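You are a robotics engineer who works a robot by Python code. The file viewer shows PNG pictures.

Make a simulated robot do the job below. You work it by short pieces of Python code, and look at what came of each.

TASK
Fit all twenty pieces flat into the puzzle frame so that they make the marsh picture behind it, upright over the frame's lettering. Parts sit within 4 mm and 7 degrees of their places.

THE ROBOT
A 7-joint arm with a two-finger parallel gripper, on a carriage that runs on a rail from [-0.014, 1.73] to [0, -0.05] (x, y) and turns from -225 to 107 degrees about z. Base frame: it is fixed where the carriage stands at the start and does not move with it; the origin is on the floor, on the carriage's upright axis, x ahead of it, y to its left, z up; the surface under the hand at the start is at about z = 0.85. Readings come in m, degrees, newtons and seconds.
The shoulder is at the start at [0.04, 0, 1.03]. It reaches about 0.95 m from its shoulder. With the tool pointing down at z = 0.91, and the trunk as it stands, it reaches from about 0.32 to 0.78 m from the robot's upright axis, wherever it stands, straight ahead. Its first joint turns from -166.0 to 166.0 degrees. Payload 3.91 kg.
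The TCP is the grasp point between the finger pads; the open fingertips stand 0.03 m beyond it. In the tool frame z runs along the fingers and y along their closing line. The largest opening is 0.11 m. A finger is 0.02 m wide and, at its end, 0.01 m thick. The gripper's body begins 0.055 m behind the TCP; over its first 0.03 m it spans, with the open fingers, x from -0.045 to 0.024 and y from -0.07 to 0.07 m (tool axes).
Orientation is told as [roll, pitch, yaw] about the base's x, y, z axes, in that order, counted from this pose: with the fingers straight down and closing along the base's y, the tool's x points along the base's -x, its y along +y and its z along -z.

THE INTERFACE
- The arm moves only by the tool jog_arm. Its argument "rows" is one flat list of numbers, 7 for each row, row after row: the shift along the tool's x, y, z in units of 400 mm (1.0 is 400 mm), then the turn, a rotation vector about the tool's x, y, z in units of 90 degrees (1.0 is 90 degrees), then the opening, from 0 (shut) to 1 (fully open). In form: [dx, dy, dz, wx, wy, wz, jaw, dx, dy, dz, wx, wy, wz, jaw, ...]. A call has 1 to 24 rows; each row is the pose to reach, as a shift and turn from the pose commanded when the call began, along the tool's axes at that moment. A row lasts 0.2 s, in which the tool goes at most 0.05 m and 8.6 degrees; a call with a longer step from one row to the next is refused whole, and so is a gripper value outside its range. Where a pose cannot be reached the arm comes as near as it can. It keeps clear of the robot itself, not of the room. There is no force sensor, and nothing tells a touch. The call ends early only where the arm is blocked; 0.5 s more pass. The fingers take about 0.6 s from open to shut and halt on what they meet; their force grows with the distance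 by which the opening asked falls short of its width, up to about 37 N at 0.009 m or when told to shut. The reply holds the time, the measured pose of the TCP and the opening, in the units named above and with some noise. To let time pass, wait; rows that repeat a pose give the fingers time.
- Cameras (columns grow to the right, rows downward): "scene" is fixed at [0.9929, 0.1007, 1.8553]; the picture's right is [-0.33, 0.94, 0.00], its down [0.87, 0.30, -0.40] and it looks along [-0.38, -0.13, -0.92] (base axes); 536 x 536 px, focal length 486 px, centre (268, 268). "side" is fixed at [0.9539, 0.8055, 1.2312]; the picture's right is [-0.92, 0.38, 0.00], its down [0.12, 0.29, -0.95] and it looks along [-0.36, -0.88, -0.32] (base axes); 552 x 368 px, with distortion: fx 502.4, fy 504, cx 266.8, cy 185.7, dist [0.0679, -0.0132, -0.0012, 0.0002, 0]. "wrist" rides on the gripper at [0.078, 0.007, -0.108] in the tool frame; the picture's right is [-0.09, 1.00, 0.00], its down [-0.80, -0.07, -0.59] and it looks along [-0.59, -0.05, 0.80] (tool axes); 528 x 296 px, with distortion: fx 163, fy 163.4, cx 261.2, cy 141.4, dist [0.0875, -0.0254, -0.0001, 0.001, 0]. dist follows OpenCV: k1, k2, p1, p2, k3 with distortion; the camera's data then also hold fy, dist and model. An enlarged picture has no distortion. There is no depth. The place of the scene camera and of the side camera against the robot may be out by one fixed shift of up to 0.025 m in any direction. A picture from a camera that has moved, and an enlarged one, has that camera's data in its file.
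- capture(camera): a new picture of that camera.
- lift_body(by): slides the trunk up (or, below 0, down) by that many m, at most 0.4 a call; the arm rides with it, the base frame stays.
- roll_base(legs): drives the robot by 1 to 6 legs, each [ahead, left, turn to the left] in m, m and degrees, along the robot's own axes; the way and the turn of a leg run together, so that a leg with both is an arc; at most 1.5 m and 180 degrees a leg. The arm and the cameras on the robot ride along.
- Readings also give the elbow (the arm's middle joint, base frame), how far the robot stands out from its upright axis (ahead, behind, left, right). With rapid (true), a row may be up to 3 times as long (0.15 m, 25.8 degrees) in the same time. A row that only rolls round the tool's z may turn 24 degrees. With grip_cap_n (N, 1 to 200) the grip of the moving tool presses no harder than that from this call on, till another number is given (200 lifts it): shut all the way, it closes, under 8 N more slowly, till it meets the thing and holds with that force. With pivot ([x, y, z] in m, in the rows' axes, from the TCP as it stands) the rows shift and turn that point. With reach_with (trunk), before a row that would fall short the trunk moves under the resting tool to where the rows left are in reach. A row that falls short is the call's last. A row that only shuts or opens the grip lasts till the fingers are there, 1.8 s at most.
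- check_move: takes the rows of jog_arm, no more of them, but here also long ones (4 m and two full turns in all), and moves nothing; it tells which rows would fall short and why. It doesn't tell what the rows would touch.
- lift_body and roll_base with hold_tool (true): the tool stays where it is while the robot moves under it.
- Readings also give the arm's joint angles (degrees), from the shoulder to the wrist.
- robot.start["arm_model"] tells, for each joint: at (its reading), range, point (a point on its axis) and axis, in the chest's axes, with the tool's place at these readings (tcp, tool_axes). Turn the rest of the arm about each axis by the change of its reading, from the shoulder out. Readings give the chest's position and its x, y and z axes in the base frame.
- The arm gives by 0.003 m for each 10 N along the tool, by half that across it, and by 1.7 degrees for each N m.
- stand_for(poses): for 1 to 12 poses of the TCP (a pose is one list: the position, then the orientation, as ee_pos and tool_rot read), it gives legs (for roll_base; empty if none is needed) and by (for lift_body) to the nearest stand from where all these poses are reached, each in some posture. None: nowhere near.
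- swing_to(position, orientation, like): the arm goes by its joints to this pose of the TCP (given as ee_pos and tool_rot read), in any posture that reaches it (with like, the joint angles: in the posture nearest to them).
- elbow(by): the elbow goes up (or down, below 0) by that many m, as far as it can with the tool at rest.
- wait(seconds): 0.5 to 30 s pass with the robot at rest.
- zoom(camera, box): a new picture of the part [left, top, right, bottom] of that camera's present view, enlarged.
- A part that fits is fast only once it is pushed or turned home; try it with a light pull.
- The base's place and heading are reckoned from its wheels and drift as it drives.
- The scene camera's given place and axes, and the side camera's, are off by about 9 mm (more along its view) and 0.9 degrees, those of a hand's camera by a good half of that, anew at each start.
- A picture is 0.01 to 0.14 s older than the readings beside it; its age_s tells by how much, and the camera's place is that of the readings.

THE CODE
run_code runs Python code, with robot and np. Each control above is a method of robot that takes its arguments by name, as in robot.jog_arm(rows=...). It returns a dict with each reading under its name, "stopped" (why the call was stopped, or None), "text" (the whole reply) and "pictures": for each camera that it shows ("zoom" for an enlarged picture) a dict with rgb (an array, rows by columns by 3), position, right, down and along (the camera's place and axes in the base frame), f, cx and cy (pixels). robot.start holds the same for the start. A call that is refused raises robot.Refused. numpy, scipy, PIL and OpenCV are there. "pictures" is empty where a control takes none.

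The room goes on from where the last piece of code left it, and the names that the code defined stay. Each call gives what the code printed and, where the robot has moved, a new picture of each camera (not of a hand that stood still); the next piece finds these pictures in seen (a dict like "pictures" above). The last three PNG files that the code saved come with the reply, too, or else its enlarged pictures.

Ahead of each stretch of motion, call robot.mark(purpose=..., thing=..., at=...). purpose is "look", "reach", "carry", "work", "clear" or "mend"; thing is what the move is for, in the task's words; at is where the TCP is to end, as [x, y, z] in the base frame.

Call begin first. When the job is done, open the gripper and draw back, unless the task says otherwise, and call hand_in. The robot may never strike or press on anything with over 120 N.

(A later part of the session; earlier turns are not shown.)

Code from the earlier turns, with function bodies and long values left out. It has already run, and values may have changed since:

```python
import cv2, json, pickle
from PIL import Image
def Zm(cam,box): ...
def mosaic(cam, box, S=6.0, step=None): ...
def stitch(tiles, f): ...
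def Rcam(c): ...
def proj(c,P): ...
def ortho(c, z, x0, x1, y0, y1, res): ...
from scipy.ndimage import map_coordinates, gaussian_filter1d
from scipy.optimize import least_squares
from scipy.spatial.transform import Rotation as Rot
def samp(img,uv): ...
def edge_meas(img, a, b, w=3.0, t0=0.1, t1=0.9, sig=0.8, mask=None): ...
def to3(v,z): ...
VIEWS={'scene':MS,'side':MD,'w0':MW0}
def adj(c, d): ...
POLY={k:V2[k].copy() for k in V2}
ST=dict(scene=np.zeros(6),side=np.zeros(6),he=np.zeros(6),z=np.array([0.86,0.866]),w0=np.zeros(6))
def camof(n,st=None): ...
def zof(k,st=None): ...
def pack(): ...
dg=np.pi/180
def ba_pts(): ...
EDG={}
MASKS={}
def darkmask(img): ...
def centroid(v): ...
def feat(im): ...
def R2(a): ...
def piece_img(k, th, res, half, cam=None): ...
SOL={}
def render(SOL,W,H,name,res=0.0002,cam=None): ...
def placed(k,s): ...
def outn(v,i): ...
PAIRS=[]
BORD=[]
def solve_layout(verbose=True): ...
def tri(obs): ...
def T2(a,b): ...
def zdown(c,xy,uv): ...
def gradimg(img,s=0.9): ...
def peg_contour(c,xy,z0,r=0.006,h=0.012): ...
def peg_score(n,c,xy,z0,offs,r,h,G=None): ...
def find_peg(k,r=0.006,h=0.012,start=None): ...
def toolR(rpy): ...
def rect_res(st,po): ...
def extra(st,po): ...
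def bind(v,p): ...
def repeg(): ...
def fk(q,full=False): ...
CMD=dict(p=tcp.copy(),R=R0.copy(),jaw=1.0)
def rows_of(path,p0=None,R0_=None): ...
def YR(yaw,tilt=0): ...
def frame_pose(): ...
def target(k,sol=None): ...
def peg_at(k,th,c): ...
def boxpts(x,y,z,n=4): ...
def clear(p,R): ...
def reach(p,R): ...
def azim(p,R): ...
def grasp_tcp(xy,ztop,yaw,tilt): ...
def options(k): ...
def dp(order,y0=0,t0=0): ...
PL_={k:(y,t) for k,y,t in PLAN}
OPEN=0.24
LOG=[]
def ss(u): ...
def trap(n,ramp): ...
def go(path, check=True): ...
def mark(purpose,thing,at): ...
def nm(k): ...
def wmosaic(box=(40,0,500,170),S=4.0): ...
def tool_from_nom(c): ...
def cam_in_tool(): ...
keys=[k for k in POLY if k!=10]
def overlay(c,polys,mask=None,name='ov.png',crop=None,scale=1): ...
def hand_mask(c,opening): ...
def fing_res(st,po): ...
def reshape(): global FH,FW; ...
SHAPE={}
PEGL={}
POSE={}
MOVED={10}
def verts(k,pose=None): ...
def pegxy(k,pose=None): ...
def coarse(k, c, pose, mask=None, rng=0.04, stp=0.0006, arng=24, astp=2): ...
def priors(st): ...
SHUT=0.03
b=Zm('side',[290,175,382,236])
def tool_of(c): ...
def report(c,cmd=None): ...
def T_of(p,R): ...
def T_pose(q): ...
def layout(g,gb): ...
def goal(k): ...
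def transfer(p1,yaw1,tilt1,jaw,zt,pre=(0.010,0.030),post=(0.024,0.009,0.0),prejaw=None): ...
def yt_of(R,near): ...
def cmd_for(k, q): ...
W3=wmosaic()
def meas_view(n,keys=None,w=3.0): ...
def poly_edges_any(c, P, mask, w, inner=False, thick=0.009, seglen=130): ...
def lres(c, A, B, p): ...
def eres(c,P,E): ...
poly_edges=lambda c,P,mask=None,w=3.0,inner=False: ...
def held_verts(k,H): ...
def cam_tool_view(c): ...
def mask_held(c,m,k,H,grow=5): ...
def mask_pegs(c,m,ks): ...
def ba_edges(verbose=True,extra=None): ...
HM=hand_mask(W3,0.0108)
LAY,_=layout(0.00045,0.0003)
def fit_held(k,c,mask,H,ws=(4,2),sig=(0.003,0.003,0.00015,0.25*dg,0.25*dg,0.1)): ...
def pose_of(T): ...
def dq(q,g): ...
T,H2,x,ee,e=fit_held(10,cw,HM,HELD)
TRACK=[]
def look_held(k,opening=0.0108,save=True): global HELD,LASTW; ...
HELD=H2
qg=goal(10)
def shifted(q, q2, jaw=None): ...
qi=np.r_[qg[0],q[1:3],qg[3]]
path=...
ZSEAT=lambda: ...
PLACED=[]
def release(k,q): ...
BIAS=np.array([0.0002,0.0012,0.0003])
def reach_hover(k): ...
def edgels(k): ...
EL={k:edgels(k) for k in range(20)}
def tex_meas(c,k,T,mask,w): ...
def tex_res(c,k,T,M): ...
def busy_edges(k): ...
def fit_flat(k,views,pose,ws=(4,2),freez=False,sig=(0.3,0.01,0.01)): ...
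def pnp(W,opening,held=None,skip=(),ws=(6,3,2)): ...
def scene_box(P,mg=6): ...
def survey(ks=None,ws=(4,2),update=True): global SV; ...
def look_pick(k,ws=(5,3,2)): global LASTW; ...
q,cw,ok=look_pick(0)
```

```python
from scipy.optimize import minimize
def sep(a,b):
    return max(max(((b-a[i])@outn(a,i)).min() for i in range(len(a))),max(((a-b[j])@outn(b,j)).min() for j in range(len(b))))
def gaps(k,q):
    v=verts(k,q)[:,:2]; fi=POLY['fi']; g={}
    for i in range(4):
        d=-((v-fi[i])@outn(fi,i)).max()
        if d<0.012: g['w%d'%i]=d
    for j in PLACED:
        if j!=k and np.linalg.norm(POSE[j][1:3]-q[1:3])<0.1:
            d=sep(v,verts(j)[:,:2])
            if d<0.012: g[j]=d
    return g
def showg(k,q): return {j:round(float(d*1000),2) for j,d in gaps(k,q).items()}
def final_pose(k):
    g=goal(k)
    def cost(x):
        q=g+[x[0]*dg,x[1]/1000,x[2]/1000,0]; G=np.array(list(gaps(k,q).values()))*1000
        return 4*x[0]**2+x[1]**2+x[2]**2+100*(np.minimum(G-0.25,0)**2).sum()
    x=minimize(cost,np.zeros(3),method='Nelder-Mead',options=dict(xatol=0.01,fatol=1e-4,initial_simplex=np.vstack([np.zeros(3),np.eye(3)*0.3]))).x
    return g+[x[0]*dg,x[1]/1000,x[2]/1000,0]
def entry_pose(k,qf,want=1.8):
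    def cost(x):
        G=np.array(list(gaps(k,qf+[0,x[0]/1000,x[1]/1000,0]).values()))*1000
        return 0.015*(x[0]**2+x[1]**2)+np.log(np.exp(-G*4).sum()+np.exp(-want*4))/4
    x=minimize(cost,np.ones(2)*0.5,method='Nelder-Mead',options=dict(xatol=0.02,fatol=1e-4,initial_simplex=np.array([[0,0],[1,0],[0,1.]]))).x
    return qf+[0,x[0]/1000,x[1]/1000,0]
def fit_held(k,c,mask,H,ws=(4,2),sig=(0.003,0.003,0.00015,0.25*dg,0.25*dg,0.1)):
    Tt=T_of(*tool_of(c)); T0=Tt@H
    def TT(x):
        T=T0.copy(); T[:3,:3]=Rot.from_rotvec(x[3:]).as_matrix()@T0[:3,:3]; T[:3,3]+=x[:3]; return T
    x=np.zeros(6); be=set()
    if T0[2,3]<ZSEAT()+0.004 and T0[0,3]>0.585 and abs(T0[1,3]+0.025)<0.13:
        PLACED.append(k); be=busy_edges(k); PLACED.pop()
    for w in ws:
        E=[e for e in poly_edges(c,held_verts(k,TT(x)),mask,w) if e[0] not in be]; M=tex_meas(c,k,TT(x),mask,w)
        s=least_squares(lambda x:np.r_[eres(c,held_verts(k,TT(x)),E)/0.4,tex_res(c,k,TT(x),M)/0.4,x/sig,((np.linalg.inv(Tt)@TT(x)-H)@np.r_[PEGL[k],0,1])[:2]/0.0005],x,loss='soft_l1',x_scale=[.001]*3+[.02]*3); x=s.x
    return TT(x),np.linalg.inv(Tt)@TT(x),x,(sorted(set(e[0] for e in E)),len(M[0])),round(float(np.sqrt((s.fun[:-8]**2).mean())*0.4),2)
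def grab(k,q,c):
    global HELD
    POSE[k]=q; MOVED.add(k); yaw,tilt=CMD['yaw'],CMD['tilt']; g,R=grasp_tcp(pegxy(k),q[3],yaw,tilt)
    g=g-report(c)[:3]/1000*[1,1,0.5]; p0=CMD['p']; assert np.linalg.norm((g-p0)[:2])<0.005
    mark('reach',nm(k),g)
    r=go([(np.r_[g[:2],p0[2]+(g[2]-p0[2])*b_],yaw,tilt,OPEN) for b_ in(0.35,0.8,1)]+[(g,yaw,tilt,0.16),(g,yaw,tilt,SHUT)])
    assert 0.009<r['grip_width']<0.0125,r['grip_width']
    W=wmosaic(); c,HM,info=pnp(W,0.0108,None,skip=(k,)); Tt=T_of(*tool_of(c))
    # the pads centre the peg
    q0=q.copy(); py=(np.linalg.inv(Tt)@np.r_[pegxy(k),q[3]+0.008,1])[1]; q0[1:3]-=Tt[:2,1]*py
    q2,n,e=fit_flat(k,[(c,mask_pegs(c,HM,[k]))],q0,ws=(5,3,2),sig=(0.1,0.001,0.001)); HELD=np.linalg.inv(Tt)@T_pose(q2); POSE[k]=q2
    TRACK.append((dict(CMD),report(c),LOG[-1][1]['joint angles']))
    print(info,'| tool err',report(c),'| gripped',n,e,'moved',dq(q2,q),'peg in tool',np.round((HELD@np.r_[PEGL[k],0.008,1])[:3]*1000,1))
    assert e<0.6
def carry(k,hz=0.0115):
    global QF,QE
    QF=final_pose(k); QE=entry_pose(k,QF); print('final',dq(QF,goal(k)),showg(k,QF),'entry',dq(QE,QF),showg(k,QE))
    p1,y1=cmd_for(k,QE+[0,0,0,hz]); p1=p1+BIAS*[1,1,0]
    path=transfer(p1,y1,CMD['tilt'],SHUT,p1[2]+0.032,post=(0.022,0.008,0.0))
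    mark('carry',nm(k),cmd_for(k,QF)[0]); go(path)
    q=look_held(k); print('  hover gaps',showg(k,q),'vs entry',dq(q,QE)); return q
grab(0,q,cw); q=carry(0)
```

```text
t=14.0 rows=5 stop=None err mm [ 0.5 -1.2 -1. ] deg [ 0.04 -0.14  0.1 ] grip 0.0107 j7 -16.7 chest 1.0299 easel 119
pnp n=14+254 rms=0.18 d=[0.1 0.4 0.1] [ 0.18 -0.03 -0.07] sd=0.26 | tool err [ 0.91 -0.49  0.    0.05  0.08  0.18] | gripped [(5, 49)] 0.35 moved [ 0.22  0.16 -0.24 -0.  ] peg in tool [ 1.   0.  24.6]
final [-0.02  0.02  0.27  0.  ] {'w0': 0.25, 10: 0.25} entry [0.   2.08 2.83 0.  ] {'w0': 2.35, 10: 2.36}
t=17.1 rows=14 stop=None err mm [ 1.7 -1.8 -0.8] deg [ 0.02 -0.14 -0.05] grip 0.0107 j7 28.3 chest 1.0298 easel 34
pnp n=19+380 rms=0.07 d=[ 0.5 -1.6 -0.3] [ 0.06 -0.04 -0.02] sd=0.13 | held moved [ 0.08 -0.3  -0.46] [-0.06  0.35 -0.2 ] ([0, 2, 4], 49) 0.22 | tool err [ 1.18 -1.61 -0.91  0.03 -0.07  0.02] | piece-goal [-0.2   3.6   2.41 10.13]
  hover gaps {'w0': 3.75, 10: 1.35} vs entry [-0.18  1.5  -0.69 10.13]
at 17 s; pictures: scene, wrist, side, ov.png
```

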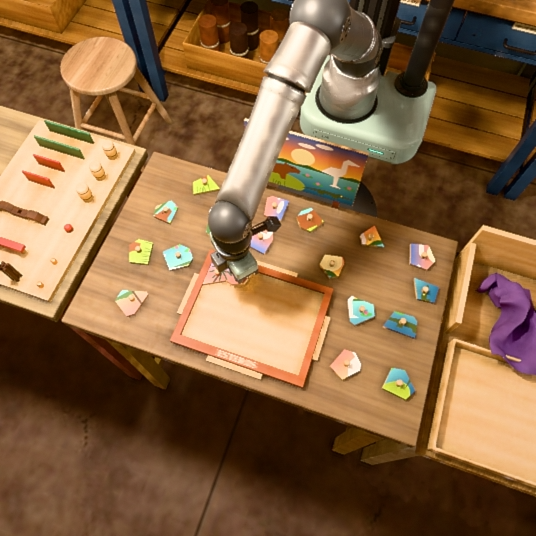

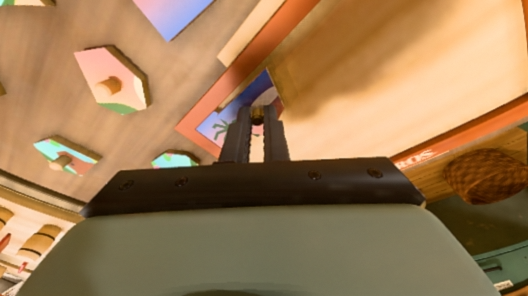

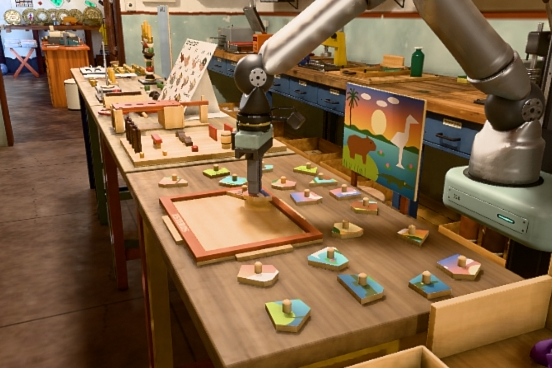

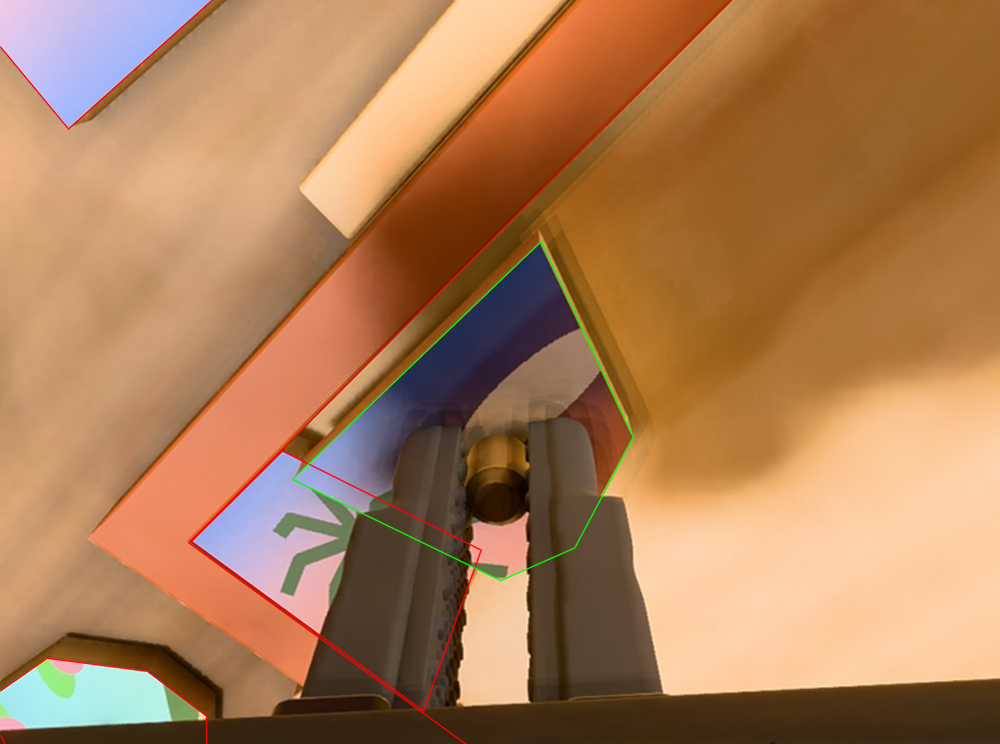

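```python
cm,e_,_=TRACK[-2]; Tt=T_of(cm['p']+e_[:3]/1000,Rot.from_rotvec(e_[3:]*dg).as_matrix()@cm['R']); HELD=np.linalg.inv(Tt)@T_pose(POSE[0])
fit_held.__defaults__=((4,2),(0.003,0.003,0.00003,0.05*dg,0.05*dg,0.1))
W,c,HM=LASTW; T,HELD,x,ee,e=fit_held(0,c,HM,HELD); q=pose_of(T); print(x,ee,e,dq(q,QE),showg(0,q))
def insert(k,q,press=0.0008):
    # keep the hover place if it is nearly as clear as the planned entry
    ge=min(gaps(k,QE).values()); qi=QE.copy()
    for a in np.linspace(0,1,11):
        qi=np.r_[QF[0],q[1:3]+(QE-q)[1:3]*a,QF[3]]
        if min(gaps(k,qi).values())>=min(ge-0.0001,0.0015): break
    mv=np.linalg.norm((qi-q)[1:3]); path=[]
    if mv>0.0004: path.append(shifted(q,np.r_[qi[:3],max(q[3]-0.0003,QF[3]+0.0098)]))
    path+=[shifted(q,qi+[0,0,0,0.007]),shifted(q,qi+[0,0,0,0.003]),shifted(q,(qi+2*QF)/3+[0,0,0,0.0012]),shifted(q,QF+[0,0,0,0.0005]),shifted(q,QF+[0,0,0,-press])]
    go(path); q=look_held(k); print('  seated gaps',showg(k,q),'vs final',dq(q,QF)); return q
q=insert(0,q)
```

```text
[-0.     -0.0001 -0.      0.      0.0003 -0.0022] ([0, 2, 4], 49) 0.34 [-0.11  1.39 -0.46 10.57] {'w0': 3.68, 10: 1.57}
t=18.5 rows=5 stop=None err mm [ 0.3 -0.4  0.3] deg [-0.04 -0.22 -0.16] grip 0.0107 j7 28.1 chest 1.0299 easel 152
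pnp n=18+263 rms=0.09 d=[-0.6  0.1 -1.9] [ 0.11 -0.05  0.03] sd=0.13 | held moved [ 0.03 -0.04 -0.01] [0.   0.02 0.2 ] ([2], 49) 0.32 | tool err [ 1.13 -0.27 -0.2   0.02 -0.15 -0.09] | piece-goal [ 0.08  0.05  1.57 -0.1 ]
  seated gaps {'w0': 0.32, 10: 1.43} vs final [ 0.1   0.02  1.29 -0.1 ]
at 18 s; pictures: scene, wrist, side, ov.png
```

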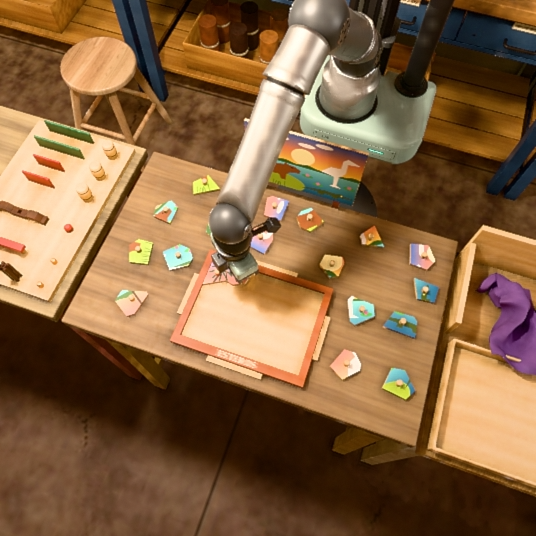

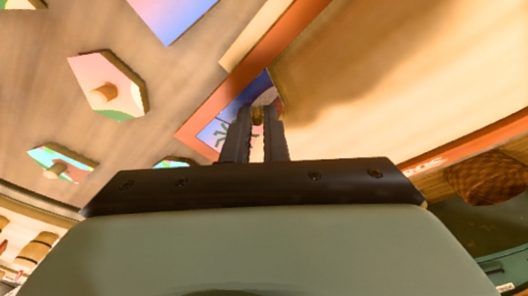

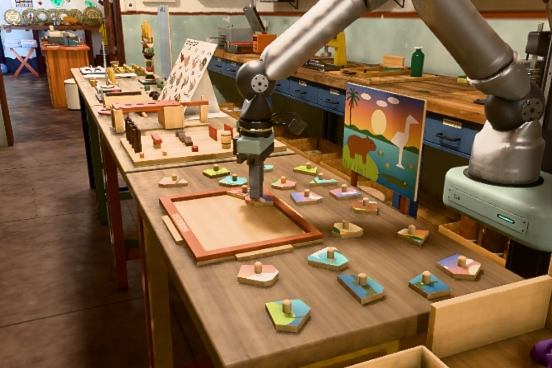

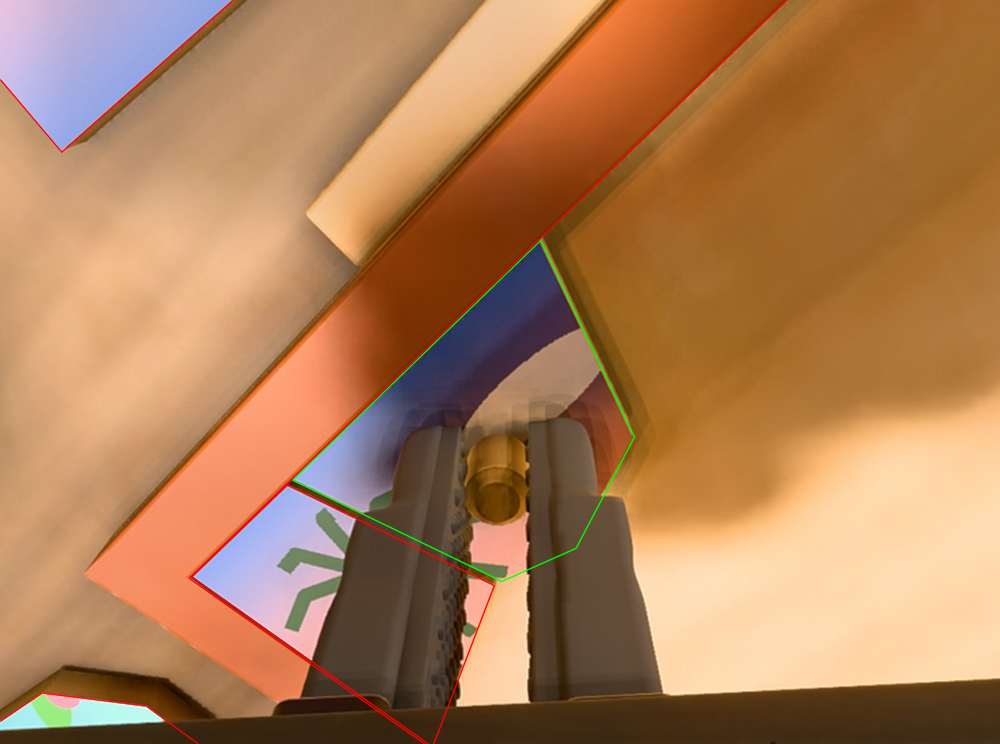

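```python
mark('carry',nm(0),cmd_for(0,QF)[0])
go([shifted(q,np.r_[q[0],QF[1:3],q[3]+0.0003])]); q=look_held(0,save=False); print(showg(0,q),dq(q,QF))
def jac(q):
    p0,R0_=fk(q); J=np.zeros((6,7))
    for i in range(7):
        qq=np.array(q,float); qq[i]+=0.01; p,R=fk(qq); J[:3,i]=(p-p0)/0.01*1000; J[3:,i]=Rot.from_matrix(R@R0_.T).as_rotvec()/dg/0.01
    return J
for cm,rd,_ in LOG:
    p,R=fk(rd['joint angles']); p=p+rd['chest position']
    print(rd['time_s'],rd['joint angles'],'fk-cmd',np.round((p-cm['p'])*1000,1),'read-cmd',np.round((np.array(rd['ee_pos'])-cm['p'])*1000,1),rd['robot x, y, heading'])
```

```text
t=18.9 rows=1 stop=None err mm [ 1.7  0.6 -1.1] deg [ 0.03 -0.28 -0.16] grip 0.0107 j7 28.0 chest 1.0299 easel 152
pnp n=20+260 rms=0.10 d=[ 0.1  0.9 -0.4] [ 0.04 -0.08  0.02] sd=0.13 | held moved [ 0.01 -0.01 -0.01] [0.   0.02 0.01] ([2], 49) 0.31 | tool err [ 0.89 -0.01 -0.36  0.04 -0.17 -0.08] | piece-goal [ 0.1  -0.21  0.53  0.03]
{'w0': 0.05, 10: 0.5} [ 0.12 -0.23  0.26  0.03]
2.3 [5.2, 24.4, 7.6, 111.7, -4.7, 44.4, 5.2] fk-cmd [-1.1 -2.  -0.4] read-cmd [-0.8 -1.8 -0.5] [-0.0007, -0.0024, -0.1]
4.7 [1.5, 26.6, 7.6, 115.2, -5.5, 38.3, 9.7] fk-cmd [ 0.3 -0.9 -1.5] read-cmd [ 1.2 -1.  -1.8] [-0.0007, -0.0024, -0.1]
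7.3 [10.3, 41.7, -3.6, 83.5, 3.0, 55.0, 27.0] fk-cmd [-0.5 -1.  -0.8] read-cmd [-0.1 -1.8 -0.9] [-0.0007, -0.0024, -0.1]
8.4 [10.5, 42.4, -3.6, 84.4, 3.1, 53.3, 26.8] fk-cmd [-0.8 -1.4  0.2] read-cmd [-0.3 -1.8  0.9] [-0.0007, -0.0024, -0.1]
9.8 [10.4, 40.5, -3.8, 83.3, 3.0, 56.3, 26.8] fk-cmd [-0.1 -1.8  0.1] read-cmd [-0.9 -1.   0.5] [-0.0007, -0.0024, -0.1]
12.2 [40.1, 29.0, -4.5, 105.6, 3.0, 45.5, -16.4] fk-cmd [-0.   0.4 -0.4] read-cmd [-1.2  1.3 -0.8] [-0.0007, -0.0024, -0.1]
14.0 [40.4, 31.3, -4.4, 106.0, 3.3, 42.8, -16.7] fk-cmd [-0.1 -0.8 -0.3] read-cmd [ 0.5 -1.2 -1. ] [-0.0007, -0.0024, -0.1]
17.1 [8.0, 39.3, -1.2, 87.7, 1.1, 52.9, 28.3] fk-cmd [ 1.5 -1.2 -0.9] read-cmd [ 1.7 -1.8 -0.8] [-0.0007, -0.0024, -0.1]
18.5 [8.1, 39.7, -1.2, 89.0, 1.1, 51.2, 28.1] fk-cmd [ 0.9  0.5 -0.4] read-cmd [ 0.3 -0.4  0.3] [-0.0007, -0.0024, -0.1]
18.9 [8.2, 39.7, -1.2, 89.1, 1.1, 51.1, 28.0] fk-cmd [ 0.6  0.9 -1.3] read-cmd [ 1.7  0.6 -1.1] [-0.0007, -0.0024, -0.1]
at 19 s; pictures: scene, wrist, side, 228_zoom.png, 229_zoom.png, 230_zoom.png
```

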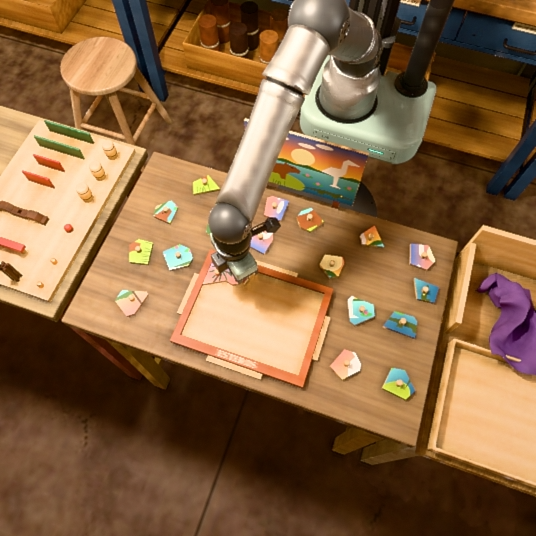

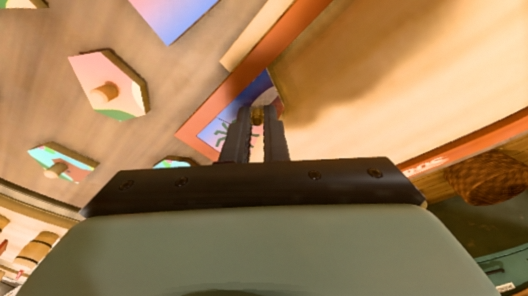

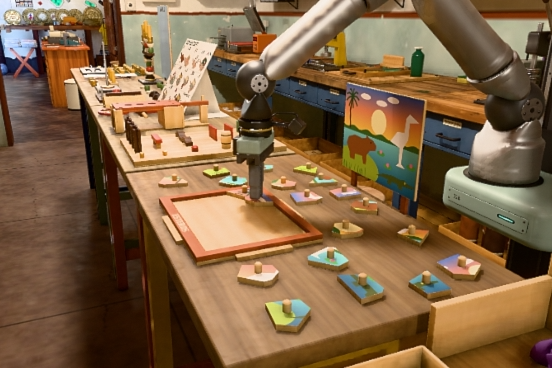

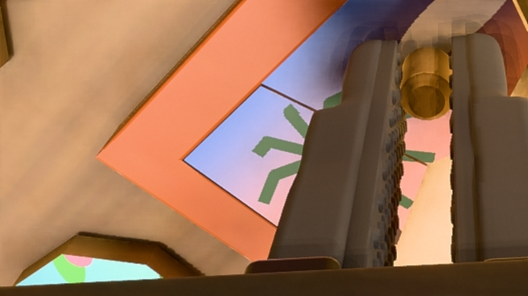

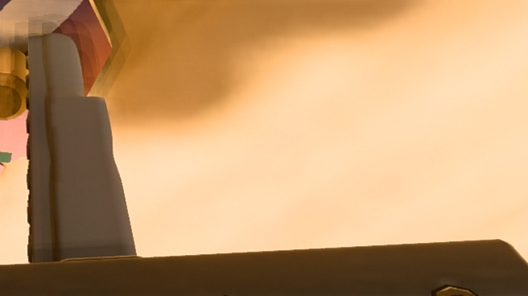

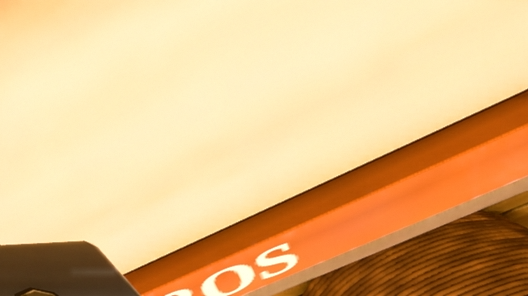

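```python
_transfer=transfer
def carry(k,hz=0.0118,lead=(0.0015,0.004)):
    global QF,QE
    QF=final_pose(k); QE=entry_pose(k,QF); print('final',dq(QF,goal(k)),showg(k,QF),'entry',dq(QE,QF),showg(k,QE))
    p1,y1=cmd_for(k,QE+[0,0,0,hz]); p1=p1+[-0.0002,0.0007,0]; ld=np.r_[lead,0]
    path=transfer(p1+ld,y1,CMD['tilt'],SHUT,p1[2]+0.032,post=(0.022,0.008,0.0))
    for i,f in((-2,0.6),(-1,1.0)): path[i]=(path[i][0]-ld*f,)+path[i][1:]
    mark('carry',nm(k),cmd_for(k,QF)[0]); go(path)
    q=look_held(k); print('  hover gaps',showg(k,q),'vs entry',dq(q,QE)); return q
def fetch(k):
    reach_hover(k); q,c,ok=look_pick(k); survey(); Image.fromarray(SV['rgb']).save('sv.png')
    if not ok or np.abs(dq(q,POSE[k])).max()>1.5:
        overlay(c,[(verts(j),(255,0,0)) for j in POSE],None,name='ov.png'); raise Exception('piece not where expected')
    grab(k,q,c); return carry(k)
release(0,q); q=fetch(6)
```

```text
t=20.2 rows=3 stop=None err mm [ 0.1 -0.6  0.3] deg [ 0.04 -0.28 -0.06] grip 0.0265 j7 27.9 chest 1.0298 easel 152
t=23.0 rows=13 stop=None err mm [-1.3 -0.1  1. ] deg [-0.28 -0.02 -0.  ] grip 0.0265 j7 79.5 chest 1.0298 easel 54
pnp n=6+62 rms=0.18 d=[-0.3 -0.1 -0.6] [ 0.01 -0.03 -0.02] sd=0.37 | tool err [-1.48 -0.76  1.68 -0.36 -0.01 -0.11] | piece 6 [(4, 100)] 113 0.13 moved [-0.19  0.04  0.09 -0.  ]
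 survey 0 [(3, 125)] 125 0.07 moved [-0.08 -0.34  0.04] vs goal [ 0.01 -0.54  0.57] 
t=25.2 rows=5 stop=None err mm [-1.6  0.3  0.4] deg [-0.28 -0.02 -0.  ] grip 0.0109 j7 79.3 chest 1.0299 easel 120
pnp n=9+59 rms=0.22 d=[-0.3  0.4 -0.2] [-0.   -0.12  0.  ] sd=0.43 | tool err [-1.13 -1.36  0.22 -0.25 -0.03 -0.07] | gripped [(3, 63)] 0.23 moved [ 0.48  0.08 -0.42  0.  ] peg in tool [ 0.4  0.  23.9]
final [-0.02  0.06  0.27  0.  ] {'w0': 0.32, 0: 0.25} entry [0.   2.17 1.77 0.  ] {'w0': 2.51, 0: 2.51}
t=29.2 rows=18 stop=None err mm [-1.5 -0.6 -0.2] deg [-0.08 -0.06  0.14] grip 0.0109 j7 125.5 chest 1.03 easel 66
pnp n=19+431 rms=0.11 d=[-0.5  1.3 -0.5] [0.01 0.05 0.04] sd=0.21 | held moved [ 0.06 -0.14  0.  ] [0.   0.01 0.16] ([1, 4], 61) 0.22 | tool err [-2.27 -1.16  0.21 -0.15  0.03  0.13] | piece-goal [ 0.27 -0.19  1.36 12.01]
  hover gaps {'w0': 0.13, 0: 1.15} vs entry [ 0.3  -2.43 -0.68 12.01]
at 29 s; pictures: scene, wrist, side, sv.png, ov.png
```

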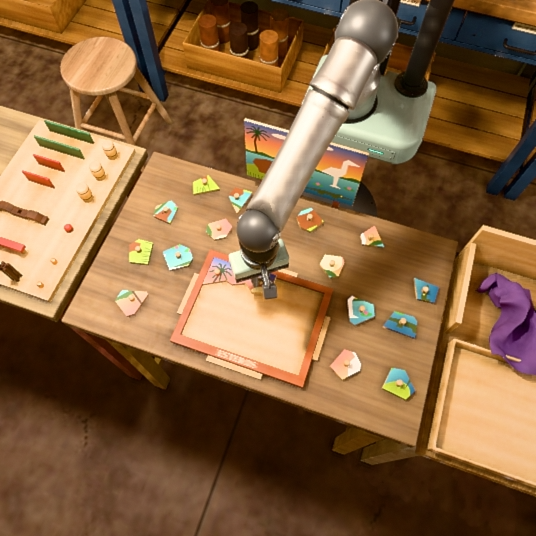

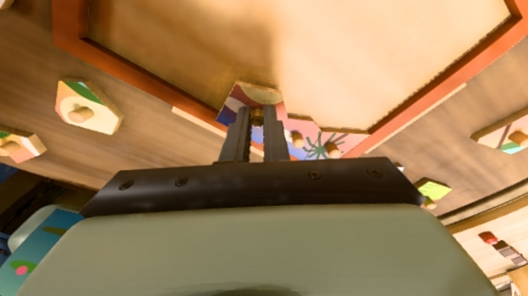

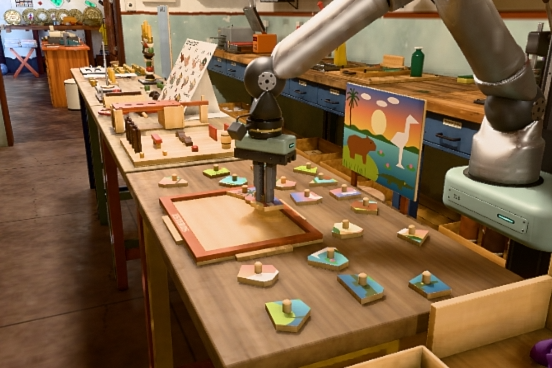

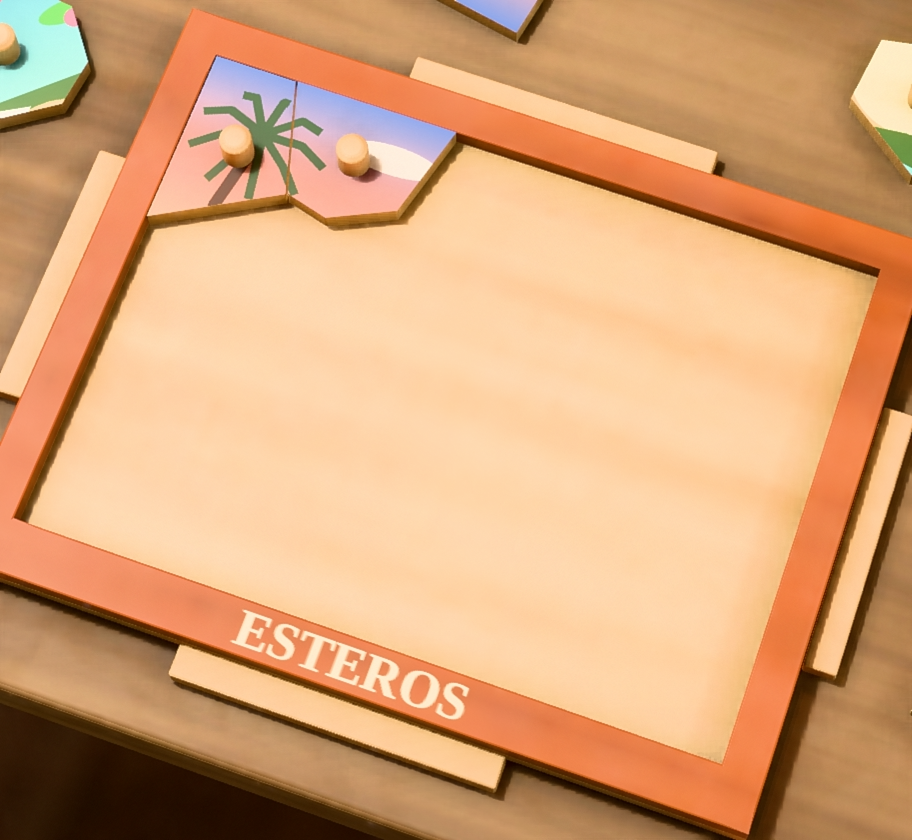

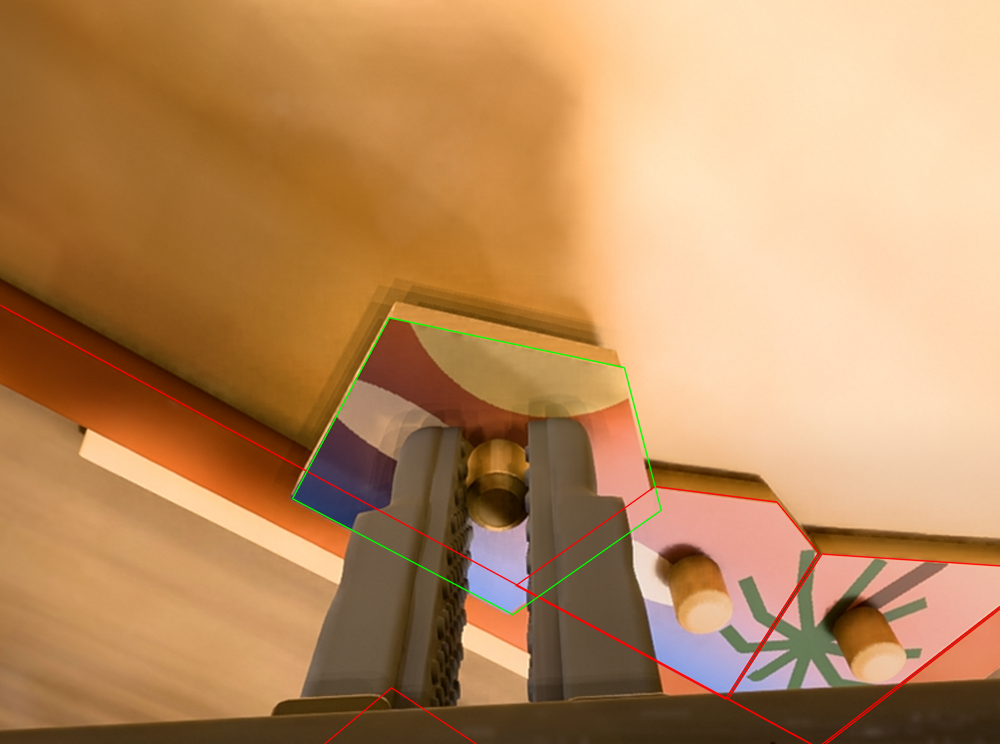

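```python
def insert(k,q,press=0.0008,over=0.0003):
    ge=min(gaps(k,QE).values()); qi=QE.copy()
    for a in np.linspace(0,1,11):
        qi=np.r_[QF[0],q[1:3]+(QE-q)[1:3]*a,QF[3]]
        if min(gaps(k,qi).values())>=min(ge-0.0001,0.002): break
    mv=np.linalg.norm((qi-q)[1:3]); path=[]; d=(QF-qi)[1:3]; qf=QF+np.r_[0,d/max(np.linalg.norm(d),0.002)*over,0]
    if mv>0.0004: path.append(shifted(q,np.r_[qi[:3],max(q[3]-0.0006,QF[3]+0.0105)]))
    path+=[shifted(q,qi+[0,0,0,0.007]),shifted(q,qi+[0,0,0,0.003]),shifted(q,(qi+2*qf)/3+[0,0,0,0.0012]),shifted(q,qf+[0,0,0,0.0005]),shifted(q,qf+[0,0,0,-press])]
    go(path); q=look_held(k); print('  seated gaps',showg(k,q),'vs final',dq(q,QF)); return q
q=insert(6,q)
```

```text
t=30.7 rows=6 stop=None err mm [-1.3 -1.3 -0.4] deg [-0.14  0.02 -0.16] grip 0.0109 j7 125.6 chest 1.03 easel 181
pnp n=20+292 rms=0.13 d=[-0.3  1.1  1.2] [-0.03 -0.01  0.05] sd=0.22 | held moved [0.01 0.05 0.  ] [ 0.    0.   -0.11] ([1], 63) 0.16 | tool err [-1.06 -1.22  0.85 -0.14 -0.   -0.07] | piece-goal [-0.33  1.1   0.05 -0.16]
  seated gaps {'w0': 1.23, 0: 0.31} vs final [-0.31  1.04 -0.22 -0.16]
at 31 s; pictures: scene, wrist, side, ov.png
```

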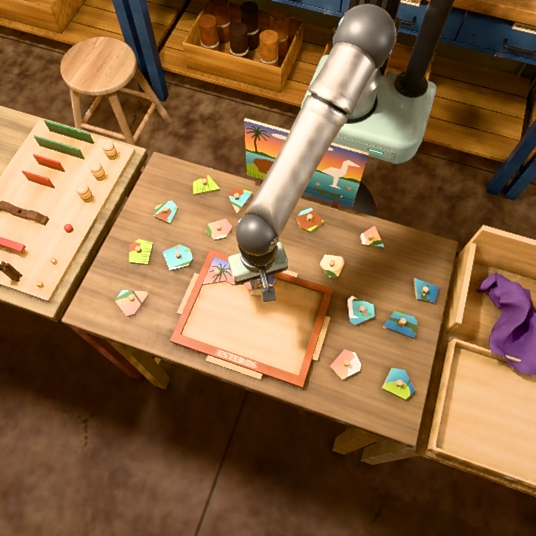

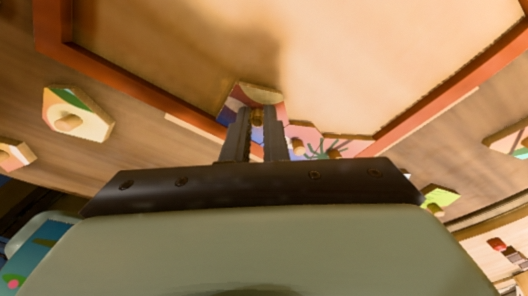

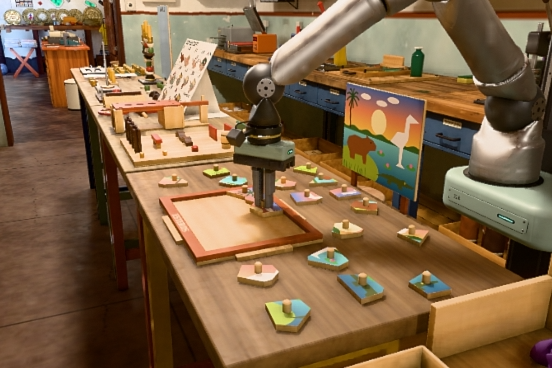

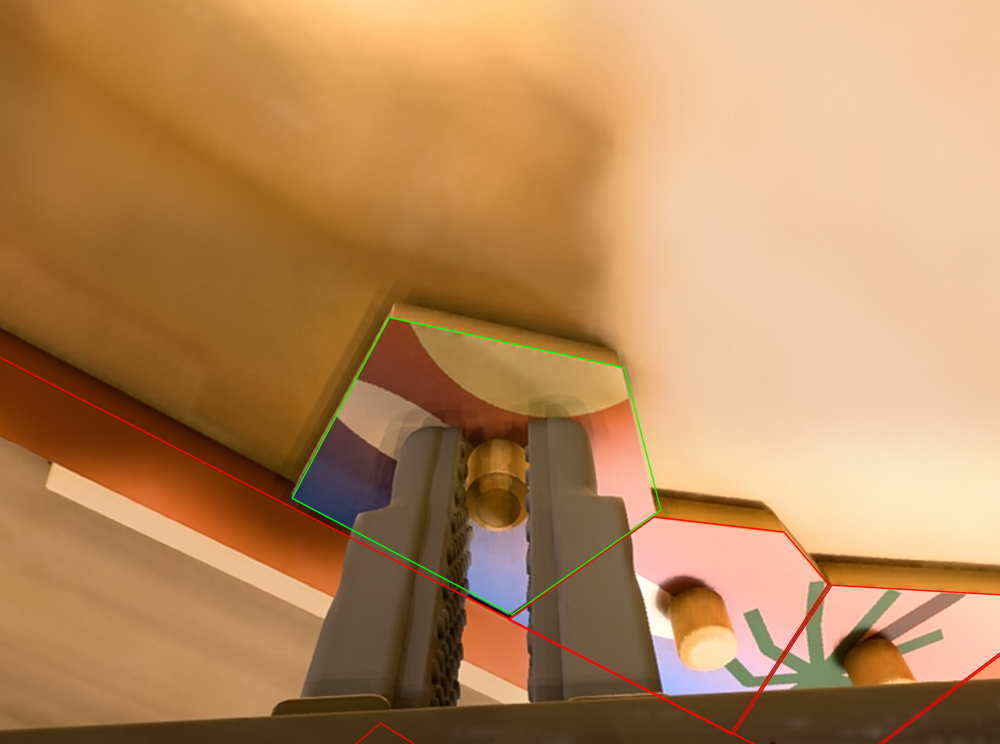

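```python
def nudge(k,q,gain=1.15):
    mark('carry',nm(k),cmd_for(k,QF)[0]); t=q+(QF-q)*gain; t[0]=QF[0]; t[3]=q[3]+0.0003
    go([shifted(q,t)]); q=look_held(k); print('  nudged',showg(k,q),'vs final',dq(q,QF)); return q
q=nudge(6,q); assert np.abs(dq(q,QF)).max()<0.8
release(6,q); reach_hover(3); q,cw,ok=look_pick(3); survey(); print(ok)
b=Zm('side',[270,100,440,220]); Image.fromarray(b['rgb']).resize((1104,744),Image.BICUBIC).save('b.png')
_=overlay(cw,[(verts(j),(255,0,0)) for j in POSE]+[(verts(3,q),(0,255,0))],None,name='ov.png')
```

```text
t=31.2 rows=1 stop=None err mm [ 0.6 -1.   1.1] deg [-0.14  0.02  0.14] grip 0.0109 j7 125.2 chest 1.03 easel 180
pnp n=20+292 rms=0.14 d=[-0.2  1.6 -0.2] [0.08 0.03 0.03] sd=0.25 | held moved [ 0.01 -0.01  0.  ] [0.   0.   0.01] ([1], 62) 0.16 | tool err [ 0.08 -1.16  1.35 -0.2   0.02  0.12] | piece-goal [0.18 1.03 0.31 0.65]
  nudged {'w0': 1.37, 0: 0.46} vs final [0.2  0.97 0.04 0.65]
Traceback (most recent call last):
  File "code32", line 5, in <module>
    q=nudge(6,q); assert np.abs(dq(q,QF)).max()<0.8
                         ^^^^^^^^^^^^^^^^^^^^^^^^^^
AssertionError
at 31 s; pictures: scene, wrist, side, ov.png
```

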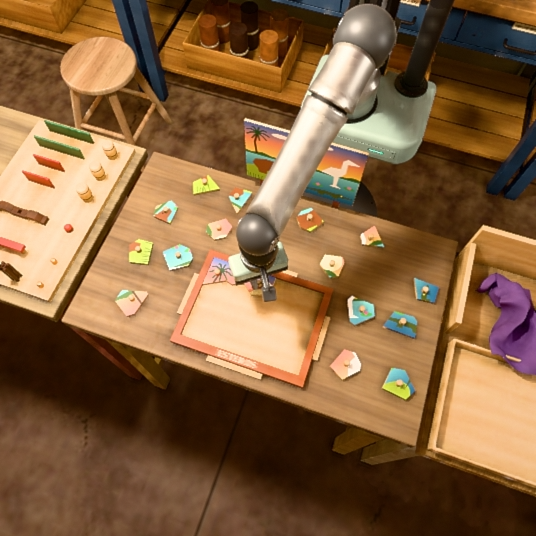

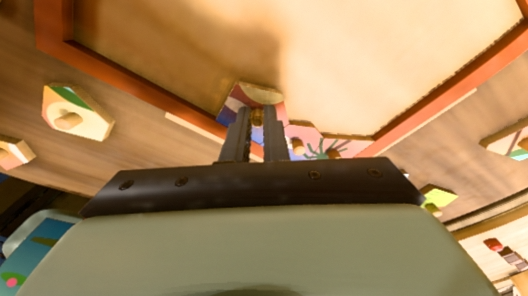

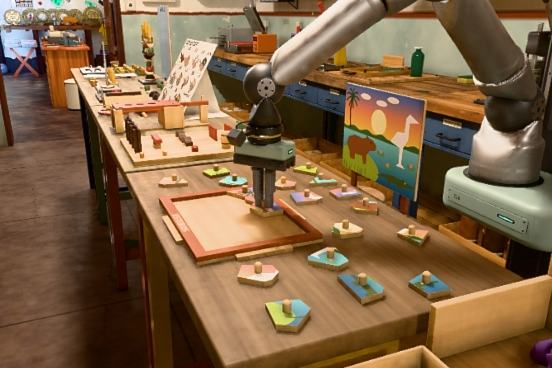

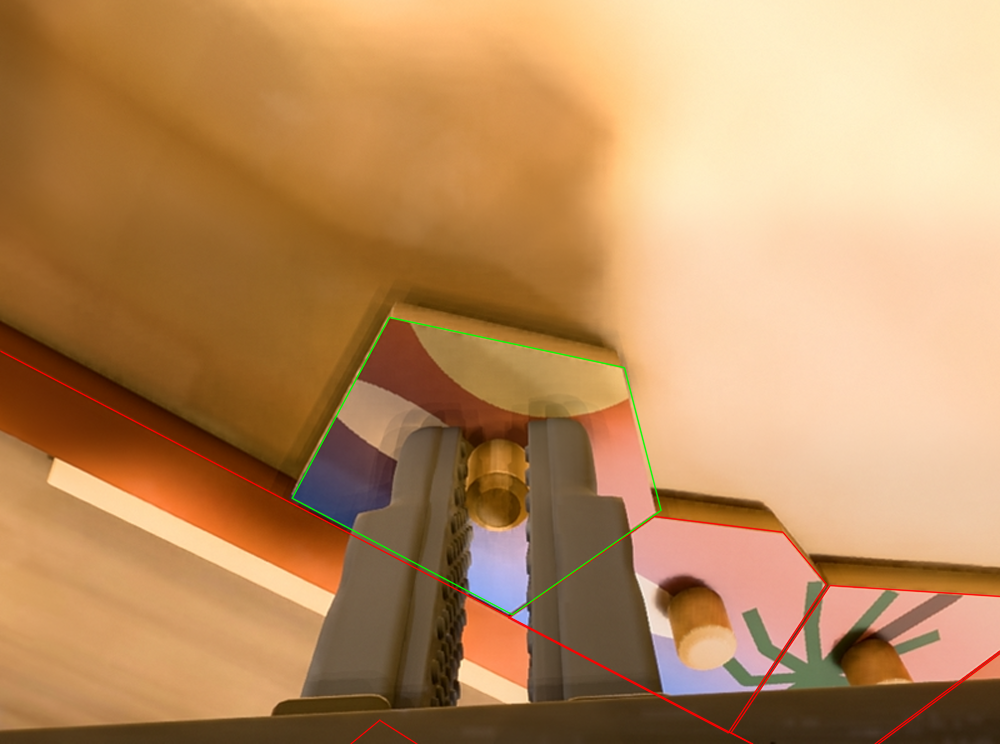

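```python
PATHS=[]
_go=go
def go(path,check=True):
    start=(CMD['p'].copy(),CMD['yaw'],CMD['tilt']); j0=LOG[-1][1]['joint angles']
    r=_go(path,check); PATHS.append((start,j0,path,r['joint angles'],len(TRACK),r)); return r
release(6,q); reach_hover(3); q,cw,ok=look_pick(3); survey(); print(ok)
b=Zm('side',[270,100,440,220]); Image.fromarray(b['rgb']).resize((1104,744),Image.BICUBIC).save('b.png')
_=overlay(cw,[(verts(j),(255,0,0)) for j in POSE]+[(verts(3,q),(0,255,0))],None,name='ov.png')
```

```text
t=32.4 rows=3 stop=None err mm [-1.  -0.6  0.7] deg [-0.16 -0.12  0.14] grip 0.0269 j7 125.8 chest 1.03 easel 180
t=34.5 rows=8 stop=None err mm [-1.  -1.5  0.6] deg [0.19 0.04 0.05] grip 0.0269 j7 149.0 chest 1.0295 easel 15
pnp n=27+458 rms=0.12 d=[ 0.2  0.3 -0.2] [0.02 0.   0.06] sd=0.13 | tool err [-1.2  -1.35  0.95  0.1   0.08  0.07] | piece 3 [(7, 78)] 97 0.18 moved [-0.02 -0.03 -0.05 -0.  ]
 survey 6 [(2, 103)] 113 0.1 moved [-0.56 -0.    0.24] vs goal [-0.38  1.03  0.55] 
True
at 34 s; pictures: scene, wrist, side, b.png, ov.png
```

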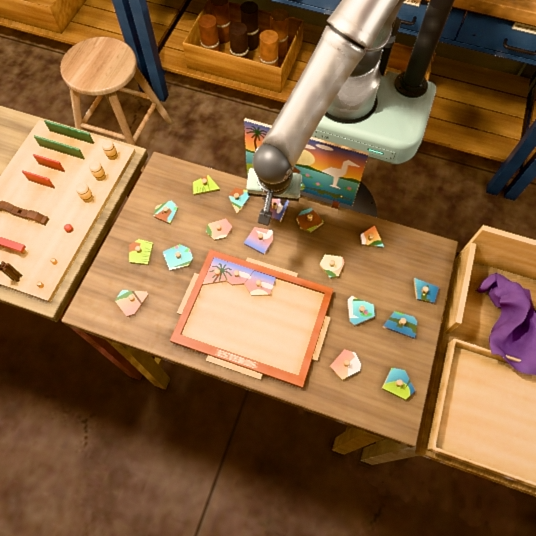

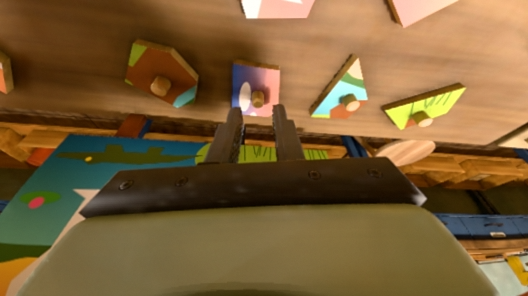

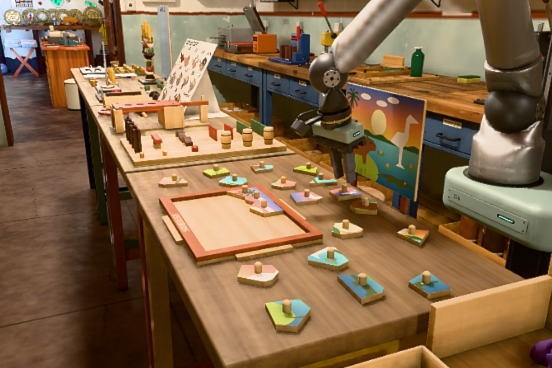

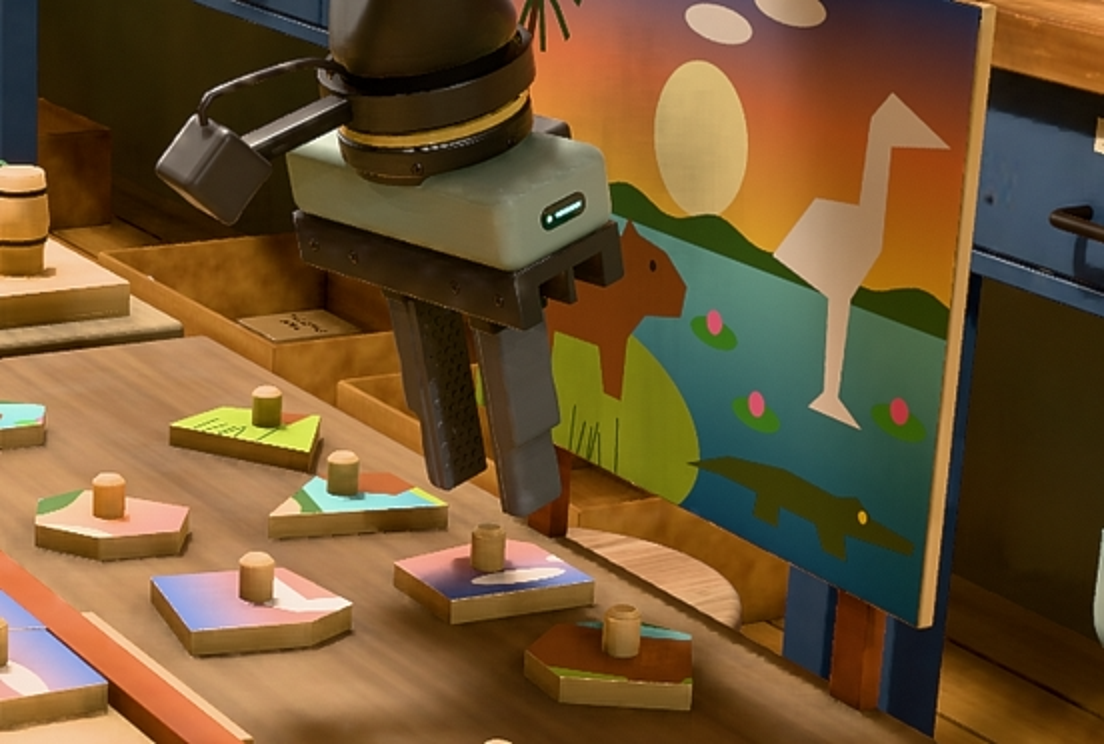

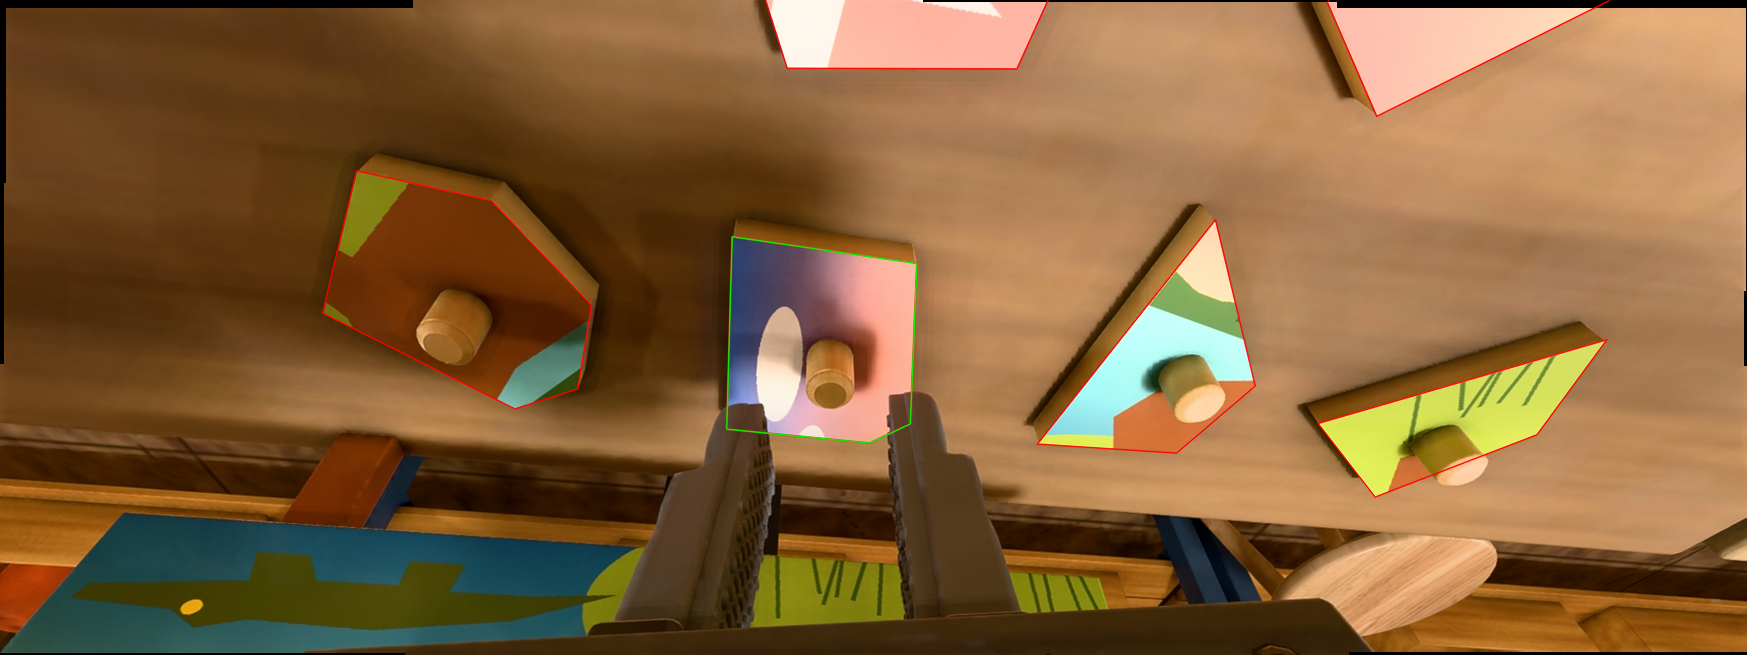

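```python
TIP=0.002
grab(3,q,cw); q=carry(3,lead=(0.003,0.004))
```

```text
t=36.4 rows=5 stop=None err mm [ 0.7 -0.5  0.1] deg [0.19 0.04 0.05] grip 0.0106 j7 147.7 chest 1.0296 easel 16
pnp n=30+499 rms=0.13 d=[-0.9  1.1  0.7] [0.03 0.   0.06] sd=0.09 | tool err [-0.57 -0.49  0.13  0.13  0.14  0.08] | gripped [(7, 24)] 0.29 moved [ 0.04 -0.42  0.87 -0.  ] peg in tool [-1.  -0.2 26.3]
final [-0.05 -0.    0.53  0.  ] {'w0': 0.25, 6: 0.24} entry [0.   2.17 2.24 0.  ] {'w0': 2.44, 6: 2.43}
t=40.0 rows=16 stop=None err mm [ 0.2 -0.4 -1.1] deg [-0.   -0.   -0.13] grip 0.0106 j7 88.8 chest 1.0296 easel 16
pnp n=28+89 rms=0.15 d=[-0.9  0.5  0. ] [ 0.01 -0.09  0.11] sd=0.13 | held moved [-0.02 -0.   -0.01] [-0.   -0.   -0.04] ([0, 1, 2, 3], 24) 0.16 | tool err [ 0.47 -0.66 -0.04 -0.05 -0.01 -0.06] | piece-goal [-0.15  2.42  2.78 11.76]
  hover gaps {'w0': 2.65, 6: 2.47} vs entry [-0.1   0.25  0.   11.76]
at 40 s; pictures: scene, wrist, side, ov.png
```

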